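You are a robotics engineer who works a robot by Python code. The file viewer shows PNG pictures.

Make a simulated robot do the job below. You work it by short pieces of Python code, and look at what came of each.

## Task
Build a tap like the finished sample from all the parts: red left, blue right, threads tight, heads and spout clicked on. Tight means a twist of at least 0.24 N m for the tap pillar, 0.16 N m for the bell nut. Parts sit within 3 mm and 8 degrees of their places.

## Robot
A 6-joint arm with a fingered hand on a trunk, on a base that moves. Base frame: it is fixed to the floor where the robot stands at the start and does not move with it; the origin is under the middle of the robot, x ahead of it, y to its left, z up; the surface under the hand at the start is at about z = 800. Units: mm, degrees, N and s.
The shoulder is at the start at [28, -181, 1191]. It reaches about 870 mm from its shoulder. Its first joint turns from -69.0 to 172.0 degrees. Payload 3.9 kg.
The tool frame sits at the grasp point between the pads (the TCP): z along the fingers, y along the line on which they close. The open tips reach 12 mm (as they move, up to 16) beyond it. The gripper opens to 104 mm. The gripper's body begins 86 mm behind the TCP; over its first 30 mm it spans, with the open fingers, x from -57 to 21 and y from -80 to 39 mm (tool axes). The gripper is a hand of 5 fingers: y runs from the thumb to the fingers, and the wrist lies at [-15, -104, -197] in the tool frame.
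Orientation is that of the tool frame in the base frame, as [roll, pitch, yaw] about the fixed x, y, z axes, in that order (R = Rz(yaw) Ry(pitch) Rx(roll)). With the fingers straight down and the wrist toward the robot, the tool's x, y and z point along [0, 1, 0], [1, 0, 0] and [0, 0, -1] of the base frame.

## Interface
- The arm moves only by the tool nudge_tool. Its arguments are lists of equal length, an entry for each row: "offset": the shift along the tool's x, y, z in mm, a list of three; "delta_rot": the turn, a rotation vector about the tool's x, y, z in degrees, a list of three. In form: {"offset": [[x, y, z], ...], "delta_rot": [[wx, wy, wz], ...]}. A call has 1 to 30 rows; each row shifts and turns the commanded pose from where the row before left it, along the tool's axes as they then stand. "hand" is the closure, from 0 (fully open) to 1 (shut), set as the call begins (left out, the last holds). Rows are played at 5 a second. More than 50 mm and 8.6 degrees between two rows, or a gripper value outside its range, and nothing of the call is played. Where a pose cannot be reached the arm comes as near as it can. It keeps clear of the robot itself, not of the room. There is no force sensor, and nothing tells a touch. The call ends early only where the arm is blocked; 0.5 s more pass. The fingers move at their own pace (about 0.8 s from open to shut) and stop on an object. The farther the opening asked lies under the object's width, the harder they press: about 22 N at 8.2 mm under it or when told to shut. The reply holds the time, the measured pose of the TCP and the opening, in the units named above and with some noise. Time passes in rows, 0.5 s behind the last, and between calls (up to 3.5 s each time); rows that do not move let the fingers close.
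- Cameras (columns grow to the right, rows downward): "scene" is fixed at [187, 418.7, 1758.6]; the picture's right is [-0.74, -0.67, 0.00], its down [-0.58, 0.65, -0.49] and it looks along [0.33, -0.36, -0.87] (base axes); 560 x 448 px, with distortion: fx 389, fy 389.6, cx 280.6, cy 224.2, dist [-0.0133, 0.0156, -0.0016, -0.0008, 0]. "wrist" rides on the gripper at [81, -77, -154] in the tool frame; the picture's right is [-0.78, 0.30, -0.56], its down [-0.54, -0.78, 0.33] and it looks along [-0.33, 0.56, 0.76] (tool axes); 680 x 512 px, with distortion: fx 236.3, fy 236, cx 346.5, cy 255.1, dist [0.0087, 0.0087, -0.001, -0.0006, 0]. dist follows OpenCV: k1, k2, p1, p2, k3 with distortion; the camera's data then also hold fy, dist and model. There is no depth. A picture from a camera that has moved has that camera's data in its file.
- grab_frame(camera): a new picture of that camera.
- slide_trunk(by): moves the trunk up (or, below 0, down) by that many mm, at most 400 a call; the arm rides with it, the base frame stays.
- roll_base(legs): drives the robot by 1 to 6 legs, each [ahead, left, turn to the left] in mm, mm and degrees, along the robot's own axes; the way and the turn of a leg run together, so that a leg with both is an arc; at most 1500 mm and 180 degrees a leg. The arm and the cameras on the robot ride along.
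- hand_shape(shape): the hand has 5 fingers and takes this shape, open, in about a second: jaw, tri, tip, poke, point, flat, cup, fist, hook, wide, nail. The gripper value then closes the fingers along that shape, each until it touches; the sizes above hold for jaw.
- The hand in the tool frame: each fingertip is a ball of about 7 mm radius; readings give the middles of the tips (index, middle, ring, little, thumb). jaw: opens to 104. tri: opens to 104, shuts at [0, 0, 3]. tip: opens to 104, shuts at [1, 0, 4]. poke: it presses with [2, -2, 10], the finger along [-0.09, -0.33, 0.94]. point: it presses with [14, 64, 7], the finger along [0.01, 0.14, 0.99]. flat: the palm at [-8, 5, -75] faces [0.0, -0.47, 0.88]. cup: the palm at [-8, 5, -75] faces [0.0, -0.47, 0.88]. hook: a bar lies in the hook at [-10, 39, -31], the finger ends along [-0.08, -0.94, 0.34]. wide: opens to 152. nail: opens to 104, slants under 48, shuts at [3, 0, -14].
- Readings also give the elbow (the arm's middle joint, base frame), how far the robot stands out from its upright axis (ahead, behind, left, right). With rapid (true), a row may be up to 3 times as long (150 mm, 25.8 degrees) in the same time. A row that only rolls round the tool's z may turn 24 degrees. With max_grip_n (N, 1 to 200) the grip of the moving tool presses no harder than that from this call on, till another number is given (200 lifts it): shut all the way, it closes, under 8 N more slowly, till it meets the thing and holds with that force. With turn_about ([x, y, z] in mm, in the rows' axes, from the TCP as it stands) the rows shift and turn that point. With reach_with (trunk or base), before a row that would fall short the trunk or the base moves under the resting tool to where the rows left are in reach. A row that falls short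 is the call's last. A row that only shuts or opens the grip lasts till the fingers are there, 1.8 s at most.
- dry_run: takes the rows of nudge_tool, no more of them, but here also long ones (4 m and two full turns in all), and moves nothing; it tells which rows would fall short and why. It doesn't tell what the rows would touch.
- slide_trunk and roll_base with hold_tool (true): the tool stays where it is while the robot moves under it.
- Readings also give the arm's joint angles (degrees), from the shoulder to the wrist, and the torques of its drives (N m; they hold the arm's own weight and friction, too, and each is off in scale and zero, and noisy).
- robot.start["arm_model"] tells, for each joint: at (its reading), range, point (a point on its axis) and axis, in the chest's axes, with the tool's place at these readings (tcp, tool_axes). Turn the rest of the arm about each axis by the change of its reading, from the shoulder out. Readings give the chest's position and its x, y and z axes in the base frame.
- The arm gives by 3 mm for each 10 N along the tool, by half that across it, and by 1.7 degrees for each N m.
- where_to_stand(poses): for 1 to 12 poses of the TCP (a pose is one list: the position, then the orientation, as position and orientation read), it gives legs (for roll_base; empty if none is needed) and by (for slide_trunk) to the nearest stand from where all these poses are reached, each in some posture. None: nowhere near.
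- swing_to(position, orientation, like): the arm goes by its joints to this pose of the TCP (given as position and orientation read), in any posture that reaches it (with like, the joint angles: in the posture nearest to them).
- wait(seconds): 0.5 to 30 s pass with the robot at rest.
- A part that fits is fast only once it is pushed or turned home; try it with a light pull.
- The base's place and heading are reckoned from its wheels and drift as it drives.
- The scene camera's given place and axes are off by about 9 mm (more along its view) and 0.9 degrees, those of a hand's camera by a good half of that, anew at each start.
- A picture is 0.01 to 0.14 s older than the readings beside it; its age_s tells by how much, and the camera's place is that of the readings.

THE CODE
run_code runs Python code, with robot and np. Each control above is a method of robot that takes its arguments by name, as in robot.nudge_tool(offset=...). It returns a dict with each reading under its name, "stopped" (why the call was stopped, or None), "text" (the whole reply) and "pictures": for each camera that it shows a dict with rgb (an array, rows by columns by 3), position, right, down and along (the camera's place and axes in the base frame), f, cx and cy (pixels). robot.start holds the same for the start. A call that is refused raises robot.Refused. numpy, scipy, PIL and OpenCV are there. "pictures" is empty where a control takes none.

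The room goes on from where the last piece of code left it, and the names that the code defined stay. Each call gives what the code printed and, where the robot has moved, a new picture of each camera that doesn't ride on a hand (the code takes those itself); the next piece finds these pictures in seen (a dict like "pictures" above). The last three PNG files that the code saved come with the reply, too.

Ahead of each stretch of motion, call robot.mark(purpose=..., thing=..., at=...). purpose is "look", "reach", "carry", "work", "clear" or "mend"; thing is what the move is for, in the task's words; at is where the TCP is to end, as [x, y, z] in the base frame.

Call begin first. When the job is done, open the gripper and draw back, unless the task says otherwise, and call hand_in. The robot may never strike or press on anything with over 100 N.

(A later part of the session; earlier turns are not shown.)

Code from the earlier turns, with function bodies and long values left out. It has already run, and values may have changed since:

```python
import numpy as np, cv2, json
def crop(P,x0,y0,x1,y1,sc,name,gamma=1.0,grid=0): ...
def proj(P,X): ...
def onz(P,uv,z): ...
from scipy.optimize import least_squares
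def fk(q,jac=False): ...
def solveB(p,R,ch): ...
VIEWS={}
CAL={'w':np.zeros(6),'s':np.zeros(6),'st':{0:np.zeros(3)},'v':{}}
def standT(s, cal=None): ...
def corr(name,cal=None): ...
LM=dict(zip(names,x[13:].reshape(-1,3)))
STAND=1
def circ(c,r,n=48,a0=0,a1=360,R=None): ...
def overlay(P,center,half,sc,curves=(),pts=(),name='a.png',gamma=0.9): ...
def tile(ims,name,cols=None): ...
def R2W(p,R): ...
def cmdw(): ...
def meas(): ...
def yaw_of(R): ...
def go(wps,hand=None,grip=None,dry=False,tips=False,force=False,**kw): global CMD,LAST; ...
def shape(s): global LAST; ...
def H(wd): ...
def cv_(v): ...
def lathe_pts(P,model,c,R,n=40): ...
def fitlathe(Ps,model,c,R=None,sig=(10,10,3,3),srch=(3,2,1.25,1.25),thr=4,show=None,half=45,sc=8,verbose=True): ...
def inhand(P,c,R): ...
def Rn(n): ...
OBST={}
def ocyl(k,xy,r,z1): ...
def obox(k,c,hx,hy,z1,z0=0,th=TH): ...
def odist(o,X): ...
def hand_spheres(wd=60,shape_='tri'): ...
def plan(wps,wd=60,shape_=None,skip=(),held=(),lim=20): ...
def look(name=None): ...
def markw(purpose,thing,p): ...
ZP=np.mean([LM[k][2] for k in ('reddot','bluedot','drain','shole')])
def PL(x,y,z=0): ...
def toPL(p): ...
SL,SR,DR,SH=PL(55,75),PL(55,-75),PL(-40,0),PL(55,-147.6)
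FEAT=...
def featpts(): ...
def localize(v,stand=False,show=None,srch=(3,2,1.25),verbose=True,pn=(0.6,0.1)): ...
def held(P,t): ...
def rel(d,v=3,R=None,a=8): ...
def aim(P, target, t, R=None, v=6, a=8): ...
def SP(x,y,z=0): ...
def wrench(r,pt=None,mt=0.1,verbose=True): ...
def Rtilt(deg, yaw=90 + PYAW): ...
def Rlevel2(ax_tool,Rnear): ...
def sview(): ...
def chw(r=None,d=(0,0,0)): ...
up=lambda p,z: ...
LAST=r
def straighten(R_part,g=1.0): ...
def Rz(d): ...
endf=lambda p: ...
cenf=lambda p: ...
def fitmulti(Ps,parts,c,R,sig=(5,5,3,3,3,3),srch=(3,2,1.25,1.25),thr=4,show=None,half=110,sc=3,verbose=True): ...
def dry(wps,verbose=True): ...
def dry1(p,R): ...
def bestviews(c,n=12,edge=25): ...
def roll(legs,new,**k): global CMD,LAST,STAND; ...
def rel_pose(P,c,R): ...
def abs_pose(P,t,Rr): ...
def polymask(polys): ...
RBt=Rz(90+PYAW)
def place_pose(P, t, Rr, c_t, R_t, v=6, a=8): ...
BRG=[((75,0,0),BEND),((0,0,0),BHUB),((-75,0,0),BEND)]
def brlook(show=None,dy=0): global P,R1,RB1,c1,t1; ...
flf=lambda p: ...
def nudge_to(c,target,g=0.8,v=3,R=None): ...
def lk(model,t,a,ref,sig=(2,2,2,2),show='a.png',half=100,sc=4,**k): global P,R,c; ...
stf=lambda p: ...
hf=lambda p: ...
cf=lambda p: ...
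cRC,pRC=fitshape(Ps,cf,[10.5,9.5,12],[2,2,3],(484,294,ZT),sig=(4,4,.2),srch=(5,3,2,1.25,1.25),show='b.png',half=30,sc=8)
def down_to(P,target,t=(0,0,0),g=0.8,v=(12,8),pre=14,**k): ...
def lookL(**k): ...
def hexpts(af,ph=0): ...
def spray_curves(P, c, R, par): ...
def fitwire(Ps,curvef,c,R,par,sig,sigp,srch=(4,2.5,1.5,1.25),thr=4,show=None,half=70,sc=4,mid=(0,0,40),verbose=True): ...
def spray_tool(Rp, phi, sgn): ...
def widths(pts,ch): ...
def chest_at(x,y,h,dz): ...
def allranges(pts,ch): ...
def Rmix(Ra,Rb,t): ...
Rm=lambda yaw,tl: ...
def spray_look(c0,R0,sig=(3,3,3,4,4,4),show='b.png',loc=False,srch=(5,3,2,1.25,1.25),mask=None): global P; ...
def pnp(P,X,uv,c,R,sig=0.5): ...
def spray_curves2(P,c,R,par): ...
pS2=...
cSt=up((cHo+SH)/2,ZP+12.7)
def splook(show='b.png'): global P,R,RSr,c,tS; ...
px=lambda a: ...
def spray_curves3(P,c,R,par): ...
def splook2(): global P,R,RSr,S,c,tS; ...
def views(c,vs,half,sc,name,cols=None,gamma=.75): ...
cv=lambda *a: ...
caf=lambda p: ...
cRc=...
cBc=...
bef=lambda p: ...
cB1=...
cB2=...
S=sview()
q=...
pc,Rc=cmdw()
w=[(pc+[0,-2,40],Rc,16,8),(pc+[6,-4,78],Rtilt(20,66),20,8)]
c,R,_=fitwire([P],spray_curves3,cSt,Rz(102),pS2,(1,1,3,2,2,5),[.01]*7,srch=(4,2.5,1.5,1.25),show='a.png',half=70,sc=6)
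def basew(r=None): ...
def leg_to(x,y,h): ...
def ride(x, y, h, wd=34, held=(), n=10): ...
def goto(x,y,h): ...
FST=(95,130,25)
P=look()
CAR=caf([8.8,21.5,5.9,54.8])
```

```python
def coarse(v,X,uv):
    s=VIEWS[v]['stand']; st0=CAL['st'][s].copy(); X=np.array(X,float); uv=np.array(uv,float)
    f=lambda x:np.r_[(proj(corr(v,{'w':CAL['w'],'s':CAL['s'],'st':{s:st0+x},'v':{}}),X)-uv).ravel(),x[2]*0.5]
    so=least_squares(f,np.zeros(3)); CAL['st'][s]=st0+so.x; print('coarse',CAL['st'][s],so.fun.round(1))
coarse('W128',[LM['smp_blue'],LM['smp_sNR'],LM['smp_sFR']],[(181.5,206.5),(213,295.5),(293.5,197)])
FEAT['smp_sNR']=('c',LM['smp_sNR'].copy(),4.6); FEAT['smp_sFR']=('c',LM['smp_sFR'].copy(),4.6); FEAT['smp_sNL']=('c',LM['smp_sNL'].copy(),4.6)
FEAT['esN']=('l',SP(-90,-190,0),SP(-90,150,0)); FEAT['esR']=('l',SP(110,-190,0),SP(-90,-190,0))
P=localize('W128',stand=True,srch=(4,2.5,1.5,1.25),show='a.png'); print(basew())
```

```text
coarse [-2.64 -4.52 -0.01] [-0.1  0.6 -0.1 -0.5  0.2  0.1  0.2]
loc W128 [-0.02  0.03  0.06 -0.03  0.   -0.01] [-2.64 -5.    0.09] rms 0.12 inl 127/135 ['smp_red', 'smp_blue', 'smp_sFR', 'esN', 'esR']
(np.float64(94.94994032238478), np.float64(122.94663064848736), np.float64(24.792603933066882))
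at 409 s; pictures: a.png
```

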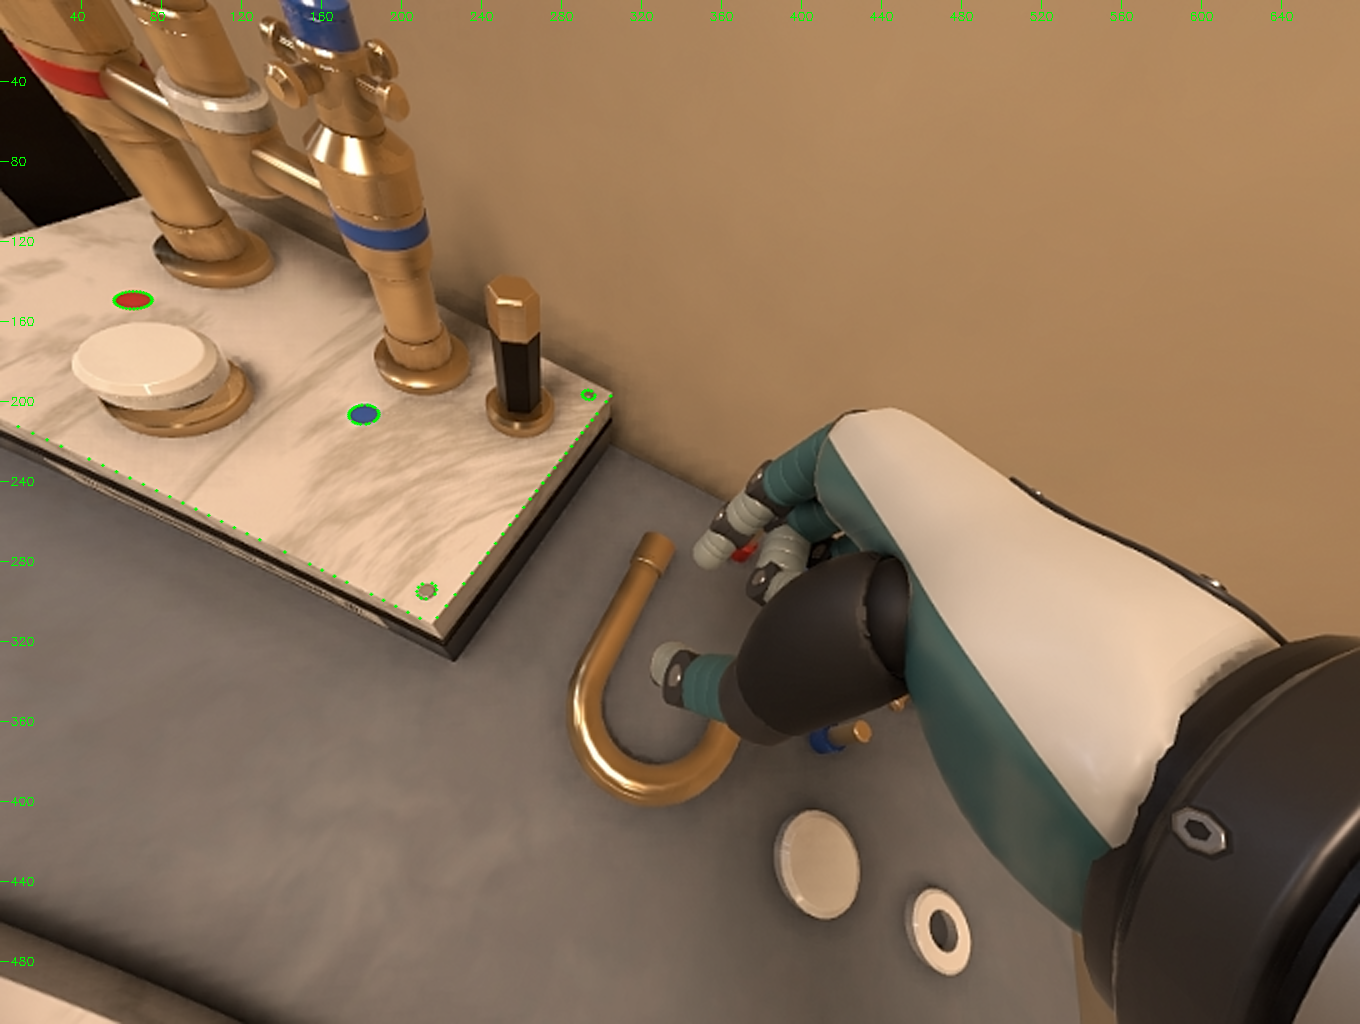

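```python
Rg=Rtilt(25,42); tp=np.array([1,0,3.]); pg=up(cRc,845.5)-Rg@tp
w=[((790,-145,945),Rtilt(22,70),26,8),((845,-158,905),Rtilt(25,48),22,8),(pg+[-3,0,34],Rg,14,8)]
plan(w+[(pg,Rg,8,8)],wd=32,lim=26)
if dry(w+[(pg,Rg,8,8)]):
    go(w,tips=True); P=lookL(); c,R=fitlathe([P],CAR,up(cRc,801),sig=(3,3,.3,.3),show='a.png',half=60,sc=6); print(held(P,tp),c)
```

```text
model q min [  2.  30.  52.   3. -62.  49.] max [ 33.  64.  99.  53. -49.  72.] bad []
clear redstem/tip 6@14, brB/elbow 6@14, redstem/thumb 10@14, redstem/fing 11@14, brB/fore 13@14, wall/tip 16@14, wall/fing 17@14, redstem/curl 20@14, brT/elbow 25@14
15 rows
15 every row is in reach
t 412.2 pos [ 862.91 -159.51  882.8 ] yaw 41.9 dev [-0.21  2.75  1.  ] rdev [ 0.2  -0.09 -0.06] w 31.5 stop None
   q [30.9, 32.5, 0.0, 61.6, 4.9, -56.9, 72.2] tau [13.96, 11.43, 0.36, 6.32, -1.17, 0.63, 0.0]
   tips [[0.3, 24.5, 4.1], [-9.3, -3.6, -46.9], [-24.8, -6.4, -54.8], [-35.6, -8.6, -61.5], [-0.2, -24.7, 2.9]]
W129
loc W129 [-0.35  0.1  -0.38 -0.03 -0.04  0.01]  rms 0.12 inl 10/12 ['esR']
fit c [ 868.12 -161.16  801.05] tilt [0.1  0.02] sd [0.26 0.25 0.3  0.26 0.27] rms 0.25 inl 46/48
[ 865.04 -157.94  880.89] [ 868.12 -161.16  801.05]
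at 412 s; pictures: scene, a.png
```

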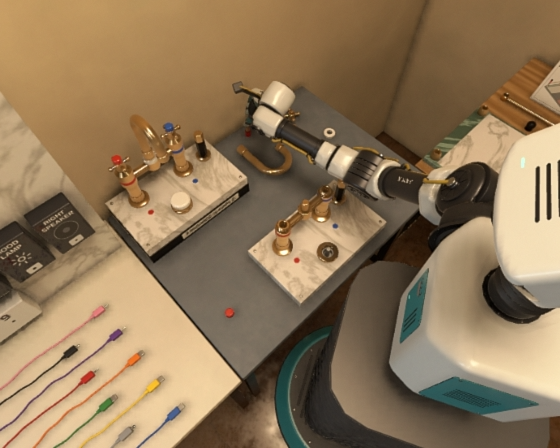

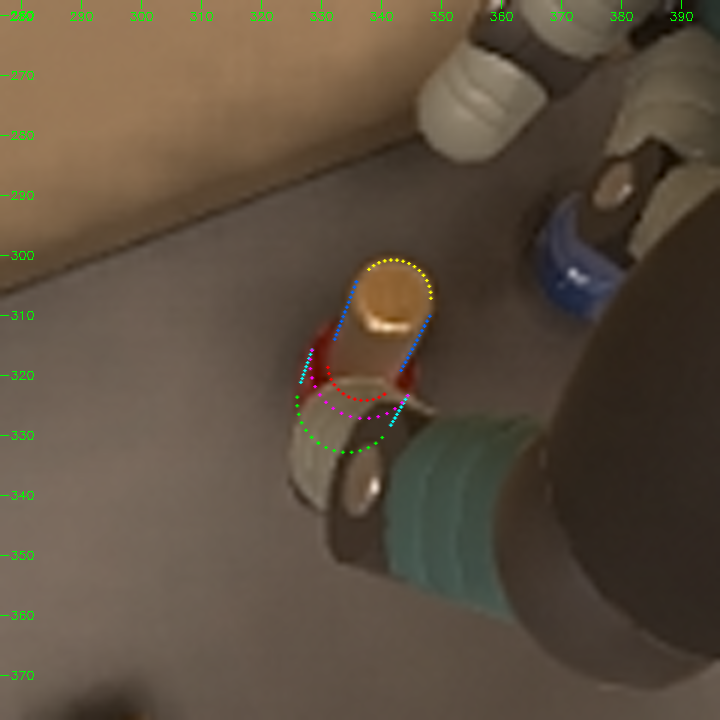

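```python
print(LAST['elbow'],R2W(np.array(LAST['elbow']),np.eye(3))[0])
def armpts(p,R,ch=None):
    ch=ch or chw(); q=solveB(p,R,ch); 
    if q is None: return None
    return np.array(fk(q,True)[3])@ch[1].T+ch[0]
print(armpts(*meas()).round()); print(armpts(pg,Rg).round())
for y_ in (50,60): print(y_,armpts(up(cRc,848),Rtilt(20,y_)).round()[2:5].tolist())
S=sview(); pts_=armpts(*meas()); overlay(S,pts_[3],110,4,[np.linspace(pts_[2],pts_[3],8),np.linspace(pts_[3],pts_[4],20),circ(pts_[2],52,30),circ((pts_[3]+pts_[4])/2,45,30)],name='a.png');
```

```text
[414.4, -124.4, 1037.0] [ 411.96 -129.54 1037.  ]
[[ 159.   30. 1263.]
 [ 188.  -33. 1263.]
 [ 411. -126. 1035.]
 [ 510. -124. 1016.]
 [ 721. -147. 1055.]
 [ 757. -159. 1015.]]
[[ 159.   30. 1263.]
 [ 188.  -33. 1263.]
 [ 416. -114. 1035.]
 [ 512. -116. 1004.]
 [ 724. -150. 1020.]
 [ 760. -162.  980.]]
50 [[428.0, -110.0, 1046.0], [524.0, -115.0, 1016.0], [735.0, -156.0, 1028.0]]
60 [[430.0, -121.0, 1054.0], [527.0, -130.0, 1025.0], [736.0, -179.0, 1028.0]]
at 412 s; pictures: a.png
```

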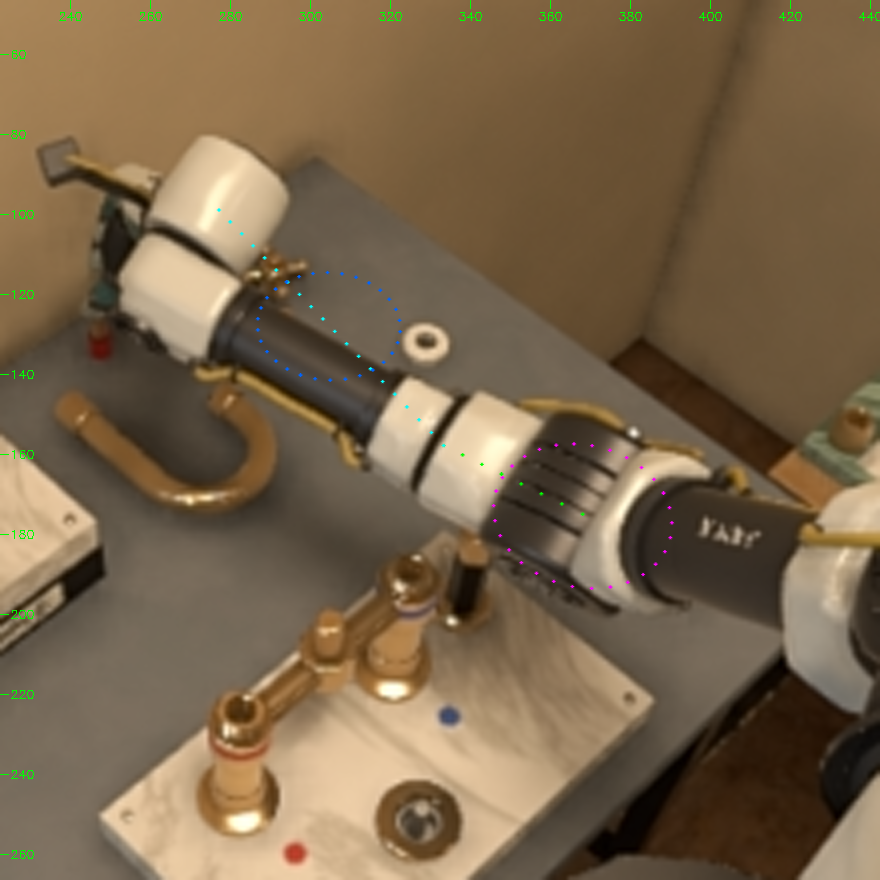

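```python
cRc=c.copy(); down_to(P,up(cRc,845),tp,g=0.85,v=(10,7),tips=True)
P=look(); c,R=fitlathe([P],CAR,cRc,sig=(3,3,.3,.3),show='a.png',half=60,sc=6); print(held(P,tp),c); inhand(P,c+[0,0,44],R);
```

```text
t 413.7 pos [ 864.51 -164.01  849.  ] yaw 41.9 dev [-1.23  0.99  3.09] rdev [ 0.2  -0.09 -0.06] w 31.5 stop None
   q [31.9, 30.9, 0.0, 53.8, 3.3, -50.0, 72.1] tau [14.03, 11.21, 0.32, 6.33, -1.2, 0.62, -0.01]
   tips [[0.3, 24.5, 4.1], [-9.3, -3.6, -46.9], [-24.8, -6.4, -54.8], [-35.6, -8.6, -61.5], [-0.2, -24.7, 2.9]]
W130
fit c [ 868.16 -161.92  801.18] tilt [0.23 0.11] sd [0.18 0.19 0.29 0.23 0.24] rms 0.39 inl 49/53
[ 866.94 -162.58  847.05] [ 868.16 -161.92  801.18]
in hand [1.43 0.33 5.27] axis [ 0.42  0.   -0.91] tilt 25.1
at 414 s; pictures: scene, a.png
```

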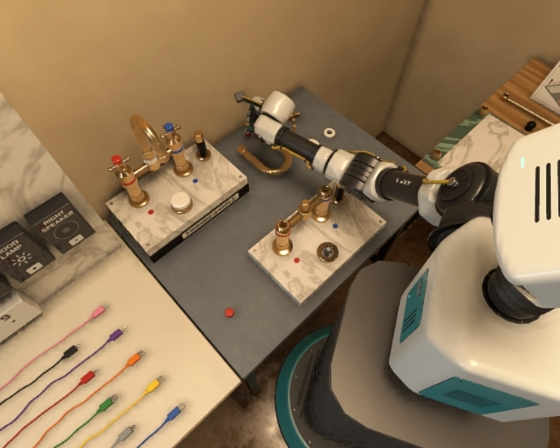

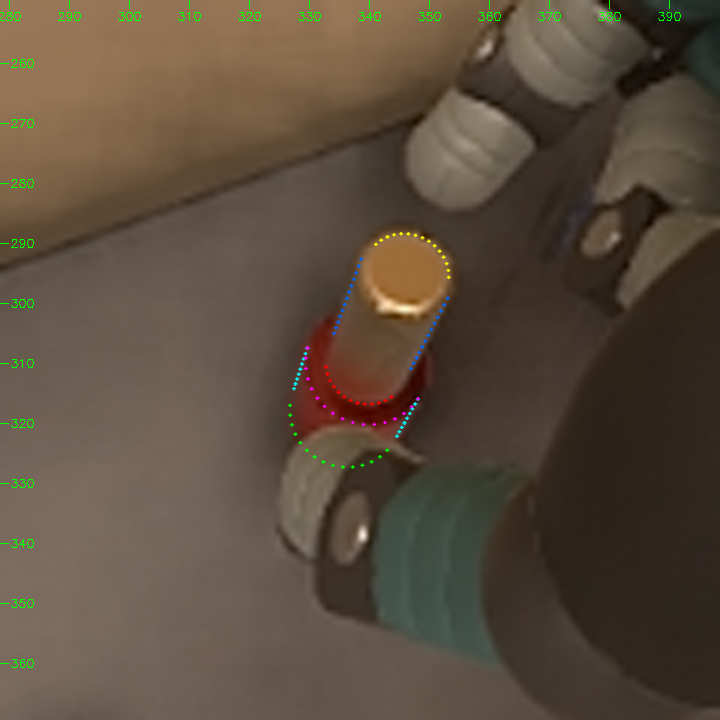

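```python
d=up(c,845.3)-held(P,tp); print(d)
go([rel(d),(None,4)],hand=1,grip=12,tips=True)
Pc=look(); tC,aC=inhand(Pc,c,np.eye(3))
markw('carry','red cartridge',up(SL,ZP+142)); OBST.pop('redstem')
go([rel([0,0,10],5),rel([-10,2,50],14)],tips=True)
P=look(); overlay(P,held(P,tC*.5),45,10,[held(P,tC)+X for X,_,_,_ in lathe_pts(P,CAR,held(P,tC),np.eye(3))],name='a.png',gamma=.6);
```

```text
[ 1.22  0.66 -1.75]
t 415.3 pos [ 867.41 -163.91  845.5 ] yaw 41.9 dev [0.45 0.43 1.34] rdev [ 0.2  -0.09 -0.06] w 7.5 stop None
   q [32.7, 30.6, 0.0, 52.3, 3.0, -49.3, 71.9] tau [15.17, 10.35, 0.3, 6.45, -1.27, 0.64, 0.0]
   tips [[1.6, 11.0, 3.9], [-9.3, -4.1, -51.2], [-25.4, -6.2, -59.5], [-36.3, -7.1, -65.1], [-1.2, -9.7, 3.3]]
W131
in hand [-17.94  -0.73  41.73] axis [ 0.42 -0.   -0.91] tilt 25.0
t 416.7 pos [ 857.71 -160.52  898.1 ] yaw 41.9 dev [0.75 1.81 3.94] rdev [ 0.2  -0.09 -0.06] w 7.1 stop None
   q [29.4, 33.7, 0.0, 65.8, 5.9, -59.9, 72.8] tau [14.13, 11.62, 0.23, 5.95, -1.12, 0.71, -0.09]
   tips [[1.6, 11.0, 3.9], [-8.7, -1.7, -59.4], [-25.2, -4.0, -65.9], [-37.4, -5.2, -69.5], [-0.7, -11.1, 2.6]]
W132
at 417 s; pictures: scene, a.png
```

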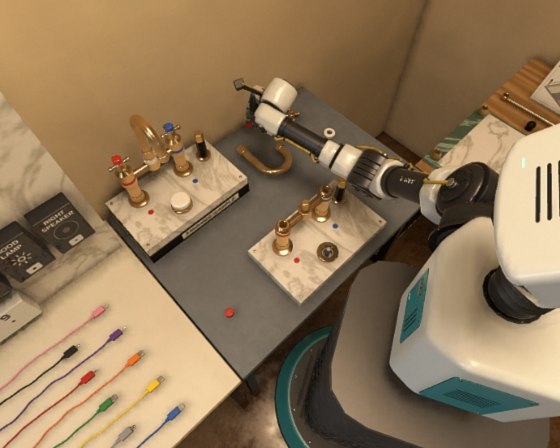

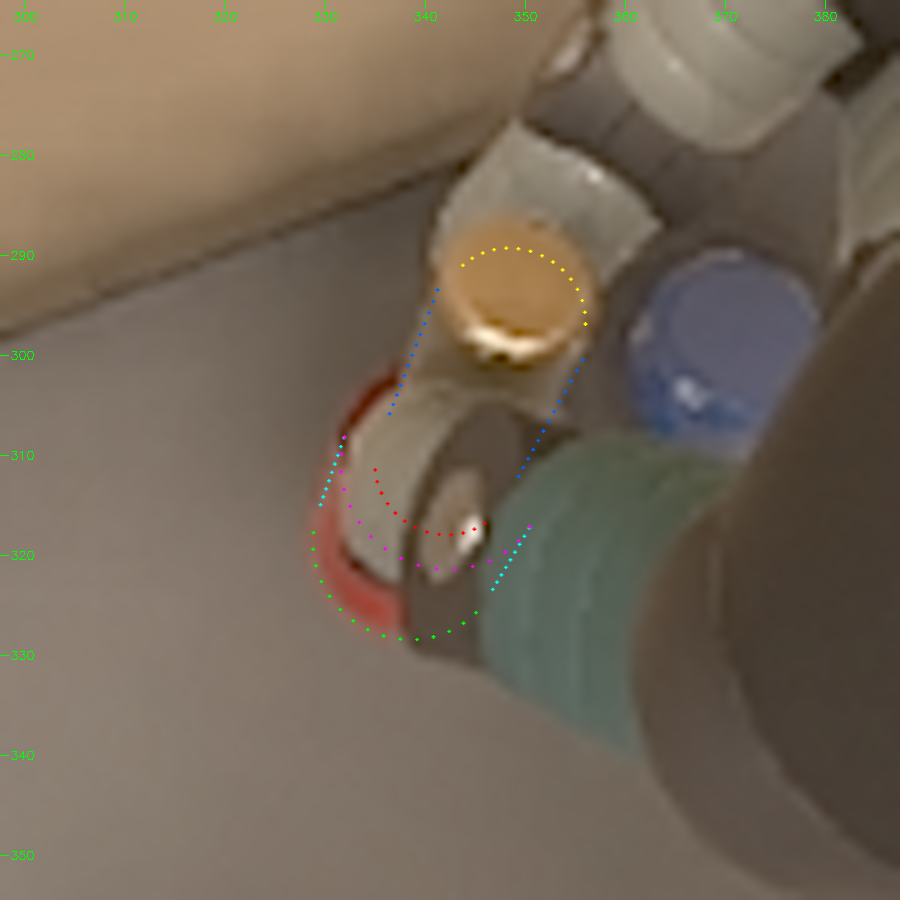

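```python
pts={'Lbell':up(SL,953),'LbellH':up(SL,1000),'Lhead':up(SL,1025),'Lcap':up(SL,1040),'Rbell':up(SR,953),'RbellH':up(SR,1000),'bell1':up(cB1,815),'bell2':up(cB2,815),'head1':(566,-294,822),'rcap':up(cRC,812),'rcapH':up(cRC,900)}
for s_ in ((0,380,0,0),(20,350,0,0),(40,340,0,0),(0,330,0,0),(-20,330,0,0),(0,330,-10,0),(20,360,0,60),(0,400,10,0)):
    print(s_,allranges(pts,chest_at(*s_)),'\n')
for y in range(20,181,20): print(y,[None if (q:=solveB(up(SL,z),Rtilt(25,y),chest_at(10,350,0,0))) is None else q.round().astype(int).tolist() for z in (975,1010)])
```

```text
(0, 380, 0, 0) Lbell 0..170, LbellH 10..160, Lhead 20..160, Lcap 30..160, Rbell -10..170, RbellH 10..160, bell1 0..80, bell2 -30..100, head1 -, rcap 160..200, rcapH 160..170 

(20, 350, 0, 0) Lbell 0..170, LbellH 20..160, Lhead 20..160, Lcap 30..160, Rbell 0..170, RbellH 20..160, bell1 -20..100, bell2 -50..120, head1 -, rcap 200..200, rcapH - 

(40, 340, 0, 0) Lbell 50..170, LbellH 40..170, Lhead 30..160, Lcap 30..50|100..160, Rbell 10..170, RbellH 30..170, bell1 -30..110, bell2 -60..130, head1 30..70, rcap -, rcapH - 

(0, 330, 0, 0) Lbell 0..0|50..170, LbellH 10..160, Lhead 20..150, Lcap 20..150, Rbell 0..170, RbellH 10..160, bell1 -10..100, bell2 -50..120, head1 -, rcap 200..210|250..250, rcapH - 

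(-20, 330, 0, 0) Lbell 0..170, LbellH 10..160, Lhead 20..150, Lcap 20..150, Rbell -10..170, RbellH 10..160, bell1 0..90, bell2 -40..120, head1 -, rcap 190..230, rcapH - 

(0, 330, -10, 0) Lbell 90..160, LbellH 90..140, Lhead 90..130, Lcap 90..120, Rbell -20..160, RbellH -10..150, bell1 0..90, bell2 -30..110, head1 -, rcap -, rcapH - 

(20, 360, 0, 60) Lbell -10..180, LbellH 0..170, Lhead 10..170, Lcap 10..170, Rbell -20..180, RbellH -10..170, bell1 10..70, bell2 -30..100, head1 -, rcap 180..230, rcapH 180..190 

(0, 400, 10, 0) Lbell 20..190, LbellH 50..90|130..180, Lhead 60..80|140..180, Lcap 60..80|140..180, Rbell 10..40|130..180, RbellH 20..30|140..170, bell1 0..80, bell2 -40..100, head1 -, rcap 130..200, rcapH 120..180 

20 [[17, -6, 114, -33, -92, 66], [21, -7, 116, -33, -98, 62]]
40 [[14, 5, 121, -10, -92, 55], [18, 5, 123, -10, -98, 54]]
60 [[11, 20, 123, 16, -88, 49], [15, 21, 125, 18, -94, 50]]
80 [[12, 33, 119, 40, -80, 37], [15, 35, 122, 43, -85, 40]]
100 [[17, 38, 111, 61, -81, 17], [20, 40, 113, 63, -84, 21]]
120 [[26, 35, 99, 72, -92, -5], [29, 37, 101, 74, -95, -1]]
140 [[37, 30, 85, 74, -107, -24], [39, 31, 88, 77, -110, -20]]
160 [None, None]
180 [None, None]
at 417 s; pictures: none, as the robot has not moved
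```

```python
TST=(5,375,0)
hC=[(*(tC+aC*s),9,'part') for s in (5,20)]
w=[((830,-145,960),Rtilt(25,55),24,8),((770,-90,1030),Rtilt(25,85),30,8)]
plan(w,wd=12,held=hC)
if dry(w):
    go(w); ride(*TST,wd=12,held=hC)
```

```text
model q min [ 15.  36.  70.  10. -67.  48.] max [ 27.  60. 100.  56. -61.  70.] bad []
clear 
8 rows
8 every row is in reach
t 418.8 pos [ 770.59  -87.36 1033.3 ] yaw 85.1 dev [0.59 2.64 3.3 ] rdev [-0.    0.    0.09] w 7.2 stop None
   q [15.8, 60.1, 0.0, 101.0, 55.2, -66.8, 48.3] tau [11.13, 14.94, 0.33, 3.11, -0.87, 0.97, -0.07]
ride end [ 530.  -99. 1033.] yaw 60 {'leg': 62} [-33.9, 267.5, -24.79]
at 419 s; pictures: scene
```

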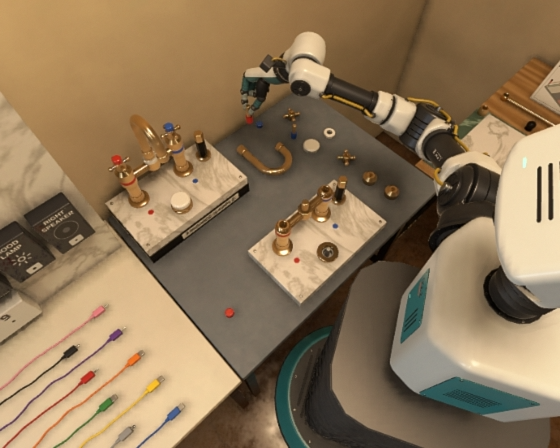

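```python
r=goto(*TST); P=lookL(stand=True,srch=(12,8,5,3,2,1.25),show='a.png'); print(basew(),cmdw()[0])
```

```text
421.5 [11.9, 395.1, 0.2] None [ 530.68  -82.15 1034.1 ] [ 529.06  -84.31 1030.8 ]
W133
loc W133 [-0.08  0.28  0.43 -0.01 -0.01  0.01] [ -8.03 -14.5   -0.51] rms 0.15 inl 276/281 ['reddot', 'bluedot', 'smp_red', 'smp_blue', 'eF', 'eR', 'eL', 'sFL', 'sNR', 'smp_sNR', 'smp_sFR', 'esN', 'esR']
(np.float64(7.42832837340479), np.float64(384.9642742058964), np.float64(-0.3137385929270164)) [ 522.83  -94.14 1030.8 ]
at 422 s; pictures: scene, a.png
```

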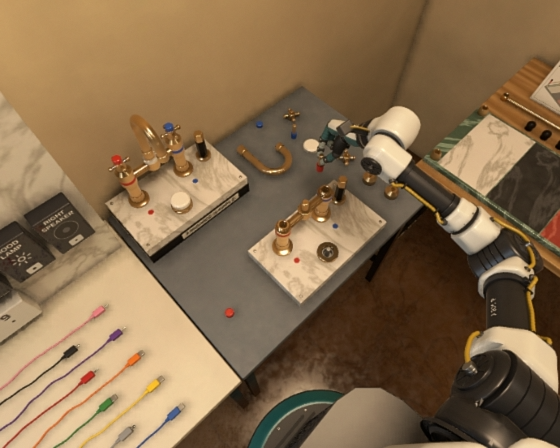

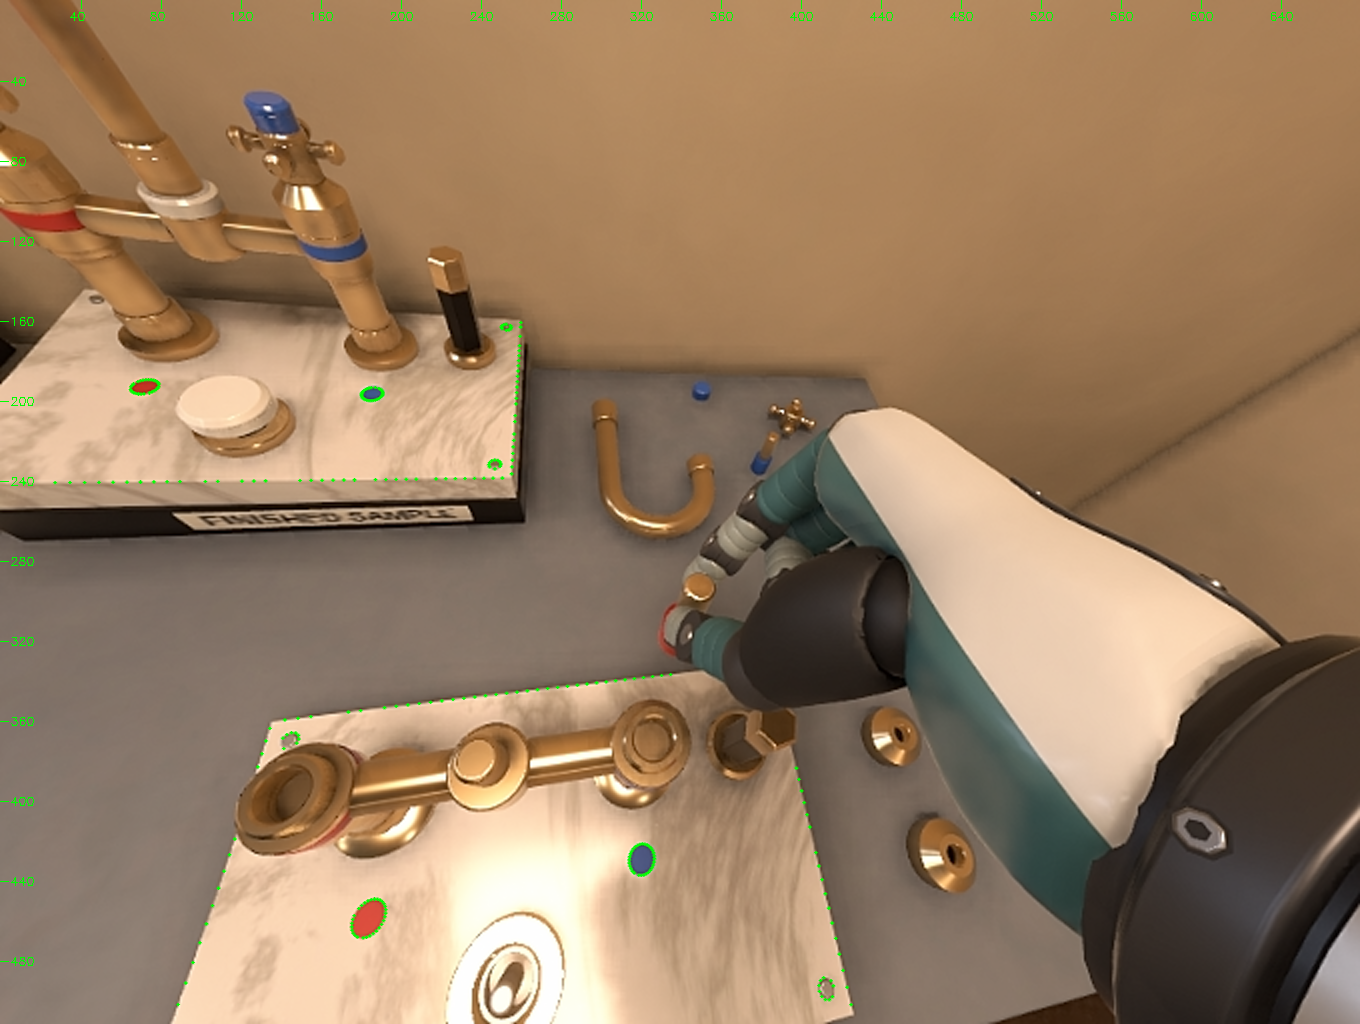

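```python
cBr2,RBr2=fitmulti([P,cv_('W127'),cv_('W114'),cv_('W126')],BRG,PL(55,0,82),RBt,sig=(1,1,1,.3,.3,.5)); bL=cBr2+RBr2@[75,0,0]; bR=cBr2+RBr2@[-75,0,0]; print(toPL(bL),toPL(bR))
MC=polymask([[(333,309),(338,303),(352,304),(357,308),(368,309),(380,290),(400,275),(680,200),(680,512),(380,360),(357,341),(338,331),(337,322),(333,318)]])
CARH=[('c',8.8,0,-100,100),('s',8.8,2,20,(1,-1)),('c',8.8,21.5,-150,150),('s',5.9,40,54,(1,-1)),('c',5.6,54.8,90,270)]
def carlook(ref,loc=True,show='a.png',sig=(2,2,.4,3),new=True):
    global P,c,R,tC,aC
    if new: P=lookL() if loc else look()
    P['mask']=MC; c,R=fitlathe([P],CARH,held(P,tC),Rn(P['tw'][1]@aC),sig=sig,srch=(3,2,1.25,1.25)); tC,aC=inhand(P,c,R); print('off',c-ref,'axis',R[:,2].round(3))
    S=sview(); cur=lambda Q:[c+X@R.T for X,_,_,_ in lathe_pts(Q,CARH,c,R)]
    tile([overlay(P,c+R@[0,0,20],45,9,cur(P)+[circ(ref,9.5,30)],name=None,gamma=.6),overlay(S,c+R@[0,0,10],22,18,cur(S)+[circ(ref,14,30)],name=None)],show,2)
mL=bL+[0,0,39.7]; carlook(mL,new=False)
```

```text
fit c [494.94  -2.25 912.88] rpy [-0.34 -0.22 86.08] sd [0.07 0.05 0.06 0.06 0.09 0.04] rms 0.39 [(16, 28), (114, 141), (126, 171)]
[54.91 74.58 82.38] [ 54.55 -75.41  81.8 ]
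fit c [523.41 -91.52 987.92] tilt [-0.37  3.53] sd [0.43 0.26 0.4  0.38 0.69] rms 0.21 inl 23/27
in hand [-19.36  -1.88  41.09] axis [ 0.46  0.05 -0.89] tilt 27.2
off [  23.34 -164.09   35.06] axis [0.06 0.01 1.  ]
at 422 s; pictures: a.png
```

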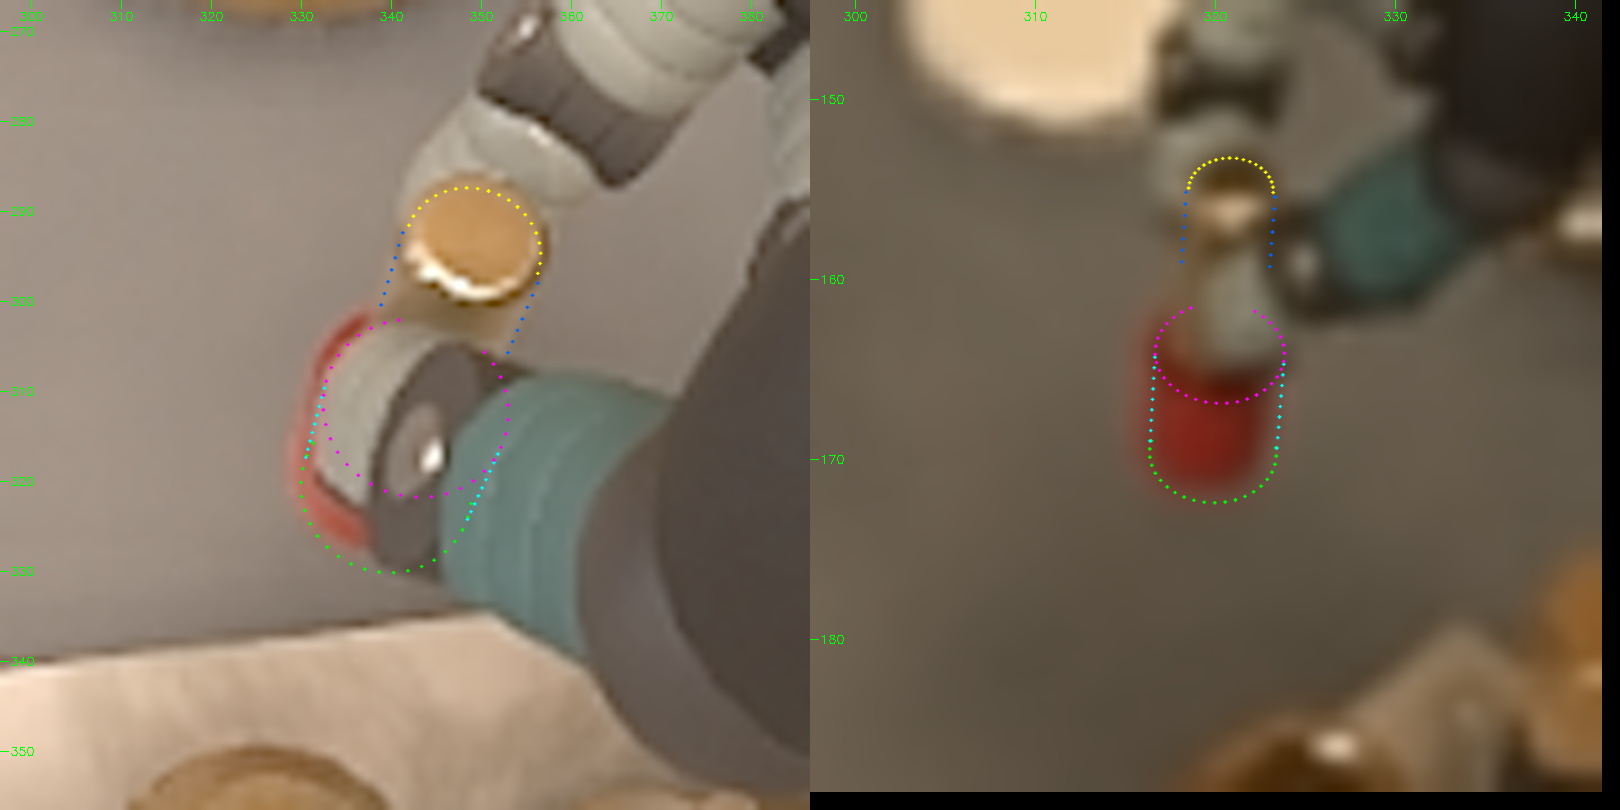

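```python
def carh(col): return [('c',8.8,0,-100,100,col),('s',8.8,2,20,(1,-1),col),('c',8.8,21.5,-150,-85,col),('s',5.9,40,54,(1,-1)),('c',5.8,54.4,90,270)]
CARH=carh((-1,1,0)); tC=np.array([-18,-0.7,41.7]); aC=np.array([.42,.03,-.91]); aC/=np.linalg.norm(aC); carlook(mL,new=False)
```

```text
fit c [526.13 -90.41 987.93] tilt [-0.46  0.36] sd [0.29 0.18 0.4  0.29 0.39] rms 0.37 inl 32/35
in hand [-17.25  -0.08  42.07] axis [ 0.43  0.03 -0.9 ] tilt 25.4
off [  26.07 -162.98   35.07] axis [ 0.03 -0.01  1.  ]
at 422 s; pictures: a.png
```

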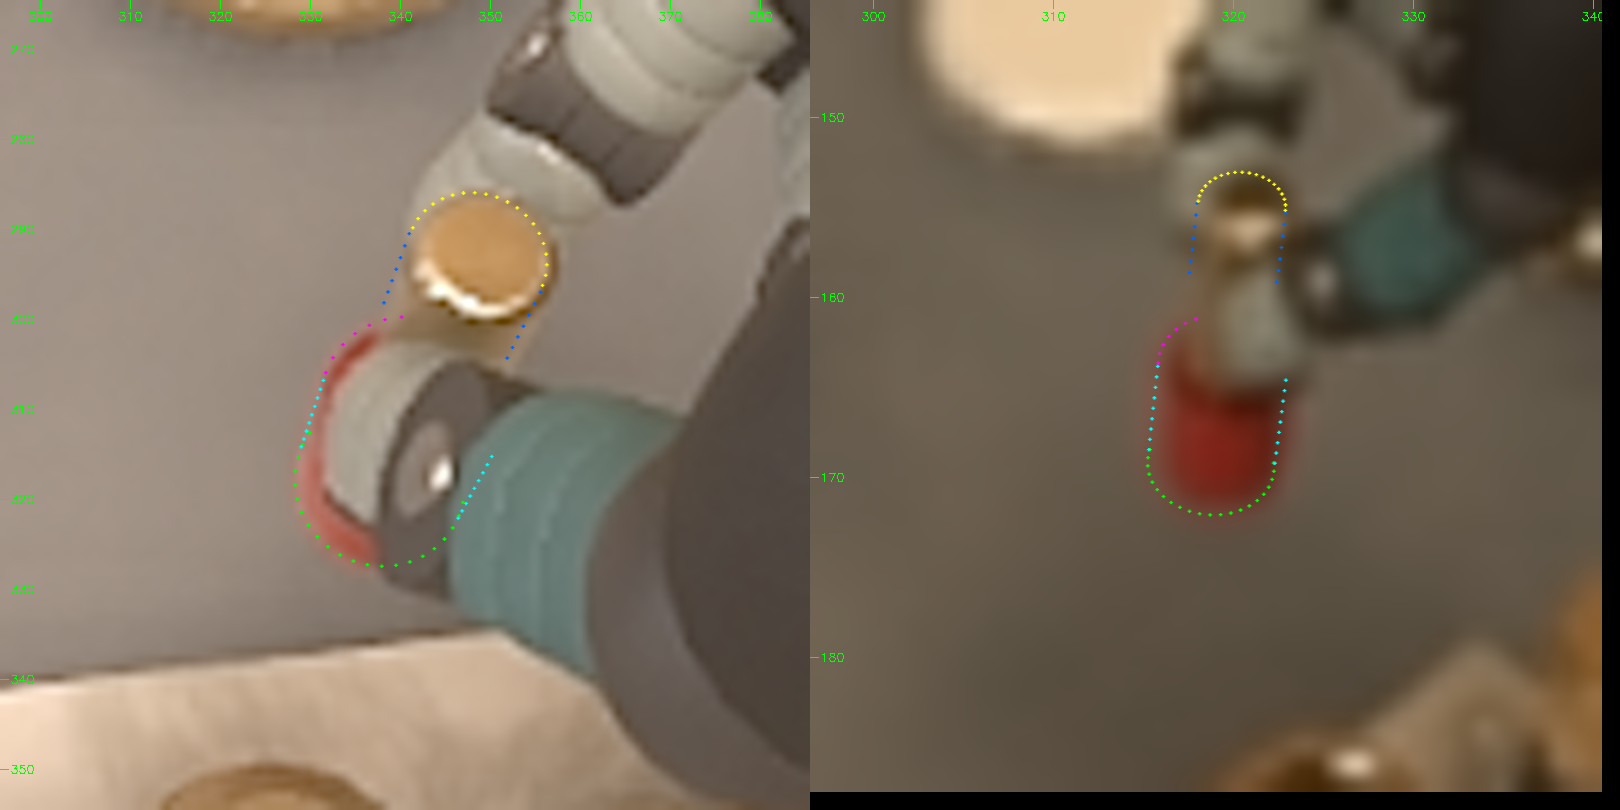

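```python
Rt=Rlevel2(aC,Rtilt(25,65)); a=aim(P,mL+[0,0,6],tC,Rt); hC=[(*(tC+aC*s),9,'part') for s in (9,20)]
w=[((515,10,1032),Rt,30,8),(a[0]+[0,-6,16],Rt,22,8),(a[0],Rt,7,8)]
plan(w,wd=12,held=hC)
if dry(w): go(w,tips=True); carlook(mL)
```

```text
model q min [ 10.  38. 105.  33. -80.  51.] max [ 13.  60. 123.  54. -66.  55.] bad []
clear brR/part 4@9, brT/part 18@9, brC/part 19@3
10 rows
10 every row is in reach
t 424.8 pos [ 497.54   71.46 1004.2 ] yaw 66.1 dev [1.88 2.43 2.5 ] rdev [ 0.1  -0.16  0.19] w 7.2 stop None
   q [10.9, 36.3, 0.0, 123.1, 31.7, -81.3, 52.7] tau [10.31, 8.33, 0.31, 5.11, -1.0, 0.81, -0.03]
   tips [[0.8, 10.5, 4.5], [-8.7, -1.7, -59.4], [-25.2, -4.0, -65.9], [-37.4, -5.2, -69.5], [1.3, -11.6, 3.0]]
W134
loc W134 [ 0.23 -1.04  0.97  0.11  0.09  0.08]  rms 0.16 inl 280/287 ['reddot', 'bluedot', 'smp_red', 'smp_blue', 'eF', 'eN', 'eL', 'sFL', 'sNL', 'smp_sNR', 'smp_sFR', 'smp_sNL', 'esN', 'esR']
fit c [500.55  73.04 958.08] tilt [0.01 0.15] sd [0.31 0.21 0.4  0.28 0.37] rms 0.28 inl 29/34
in hand [-17.41  -0.26  42.02] axis [ 0.43  0.03 -0.9 ] tilt 25.5
off [0.48 0.47 5.21] axis [-0. -0.  1.]
at 425 s; pictures: scene, a.png
```

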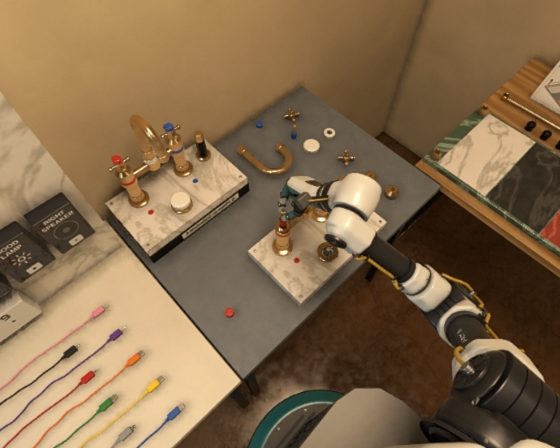

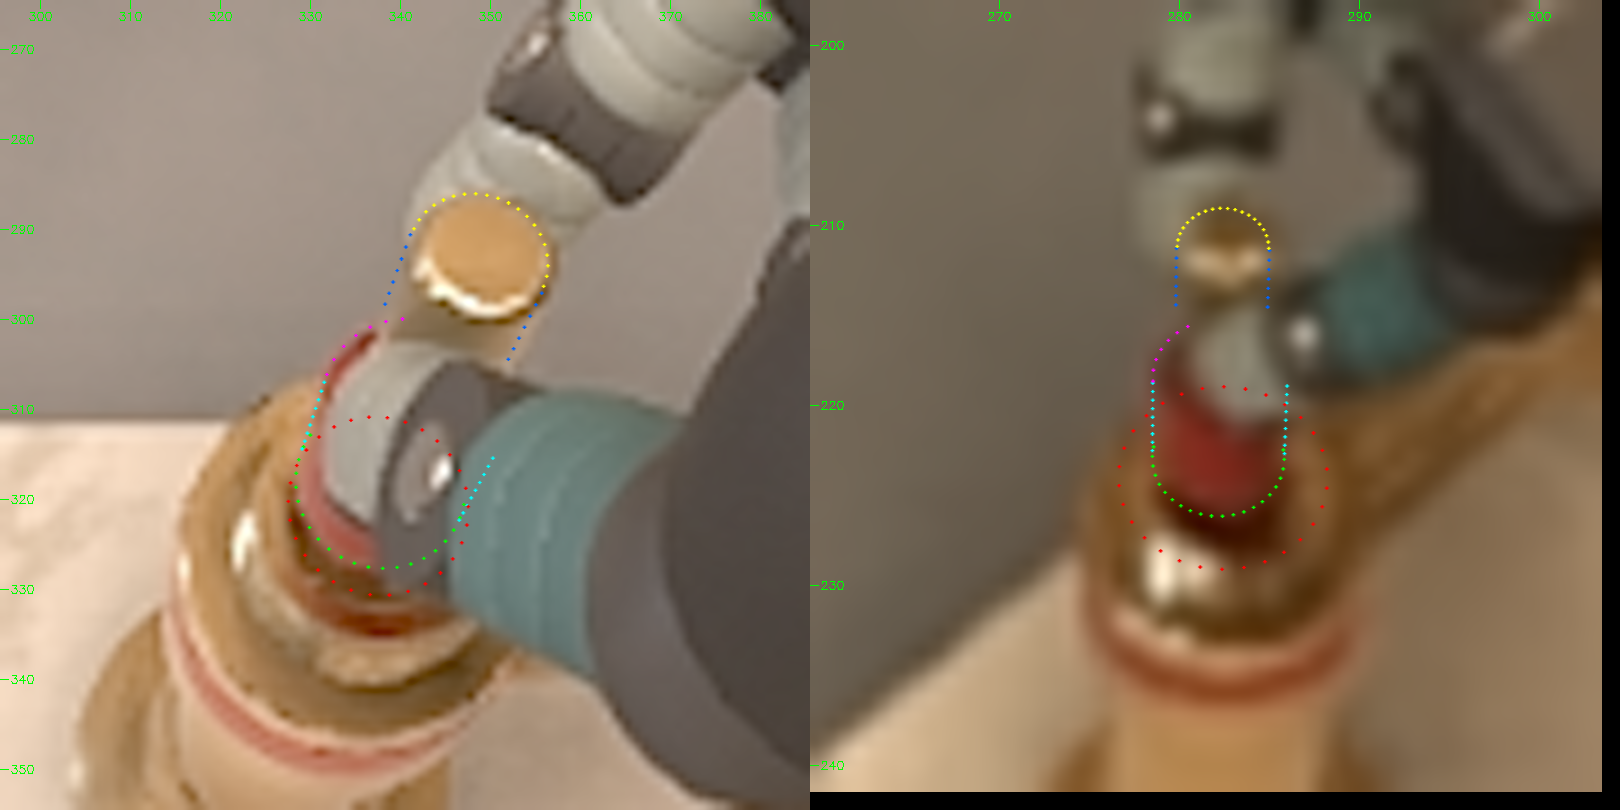

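```python
d0=meas()[0][2]-cmdw()[0][2]
go([rel([-0.3,-0.3,-12],2.5)]); x=wrench(LAST); d1=meas()[0][2]-cmdw()[0][2]
if d1-d0<3:
    go([rel([0,0,-14],3.5)]); wrench(LAST)
carlook(mL,sig=(2,2,1,3))
```

```text
t 426.1 pos [497.04  71.26 992.1 ] yaw 66.1 dev [1.68 2.53 2.4 ] rdev [ 0.1  -0.16  0.19] w 7.2 stop None
   q [9.8, 35.6, 0.0, 122.1, 30.9, -79.7, 51.8] tau [9.52, 9.14, 0.28, 4.99, -0.83, 0.98, 0.0]
   F [0.  0.2 0.1] M [ 0.04 -0.02  0.01] sd Mz 0.09 dtau [-0.66  0.92  0.12  0.07  0.11  0.03]
t 427.3 pos [497.75  72.46 978.8 ] yaw 66.1 dev [2.39 3.73 3.1 ] rdev [ 0.1  -0.16  0.19] w 7.3 stop None
   q [8.6, 34.3, 0.0, 121.0, 29.7, -77.9, 50.7] tau [8.7, 8.64, 0.35, 4.91, -0.74, 0.76, -0.05]
   F [-0.6  0.2 -0.9] M [ 0.03 -0.03  0.02] sd Mz 0.09 dtau [-1.38  0.57 -0.17  0.16 -0.11 -0.02]
W135
loc W135 [-0.65 -1.28  0.78  0.05  0.07  0.13]  rms 0.17 inl 282/286 ['reddot', 'bluedot', 'smp_red', 'smp_blue', 'eF', 'eN', 'eL', 'sFL', 'sNL', 'smp_sNR', 'smp_sFR', 'smp_sNL', 'esN', 'esR']
fit c [501.48  73.05 933.09] tilt [ 0.63 -0.61] sd [0.57 0.31 0.95 0.39 0.57] rms 0.15 inl 23/24
in hand [-16.77   0.01  42.42] axis [ 0.42  0.03 -0.91] tilt 24.6
off [  1.42   0.48 -19.77] axis [-0.01 -0.01  1.  ]
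at 427 s; pictures: scene, a.png
```

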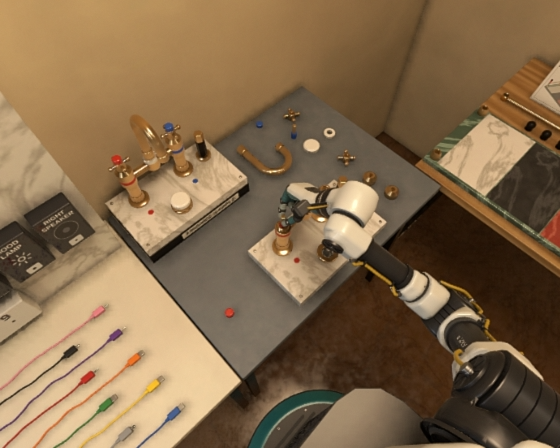

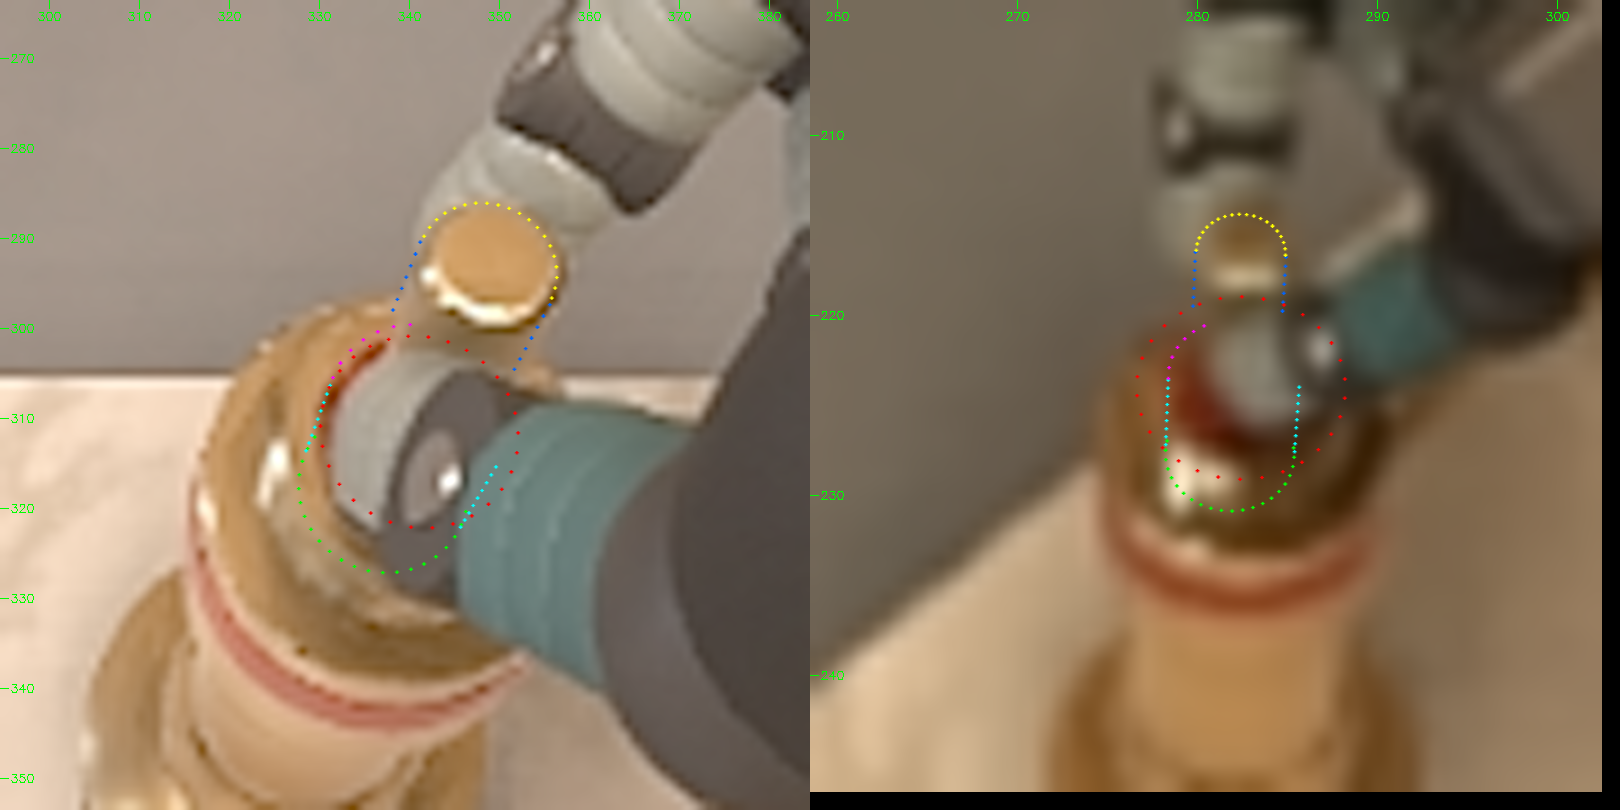

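```python
go([rel([-0.5,-0.3,-8],3)]); wrench(LAST); carlook(mL,sig=(2,2,1,3))
```

```text
t 428.2 pos [496.14  72.07 976.4 ] yaw 66.4 dev [1.28 3.64 8.7 ] rdev [ 0.03 -0.82  0.19] w 7.9 stop None
   q [8.0, 34.3, 0.0, 120.9, 29.4, -76.7, 50.5] tau [4.64, 6.51, 0.27, 1.23, -0.05, -0.69, -0.32]
   F [  0.8   0.6 -11.8] M [0.01 0.01 0.07] sd Mz 0.09 dtau [-5.37 -1.58 -3.88  0.86 -1.57 -0.29]
W136
loc W136 [-0.24 -1.37  1.33  0.15  0.02  0.11]  rms 0.18 inl 281/290 ['reddot', 'bluedot', 'smp_red', 'smp_blue', 'eF', 'eN', 'eL', 'sFL', 'smp_sNR', 'smp_sFR', 'smp_sNL', 'esN', 'esR']
fit c [502.17  73.   931.38] tilt [0.11 0.97] sd [0.63 0.37 0.94 0.45 0.65] rms 0.11 inl 27/27
in hand [-16.65   0.82  42.5 ] axis [ 0.42  0.04 -0.91] tilt 25.0
off [  2.11   0.43 -21.48] axis [-0.01 -0.01  1.  ]
at 428 s; pictures: scene, a.png
```

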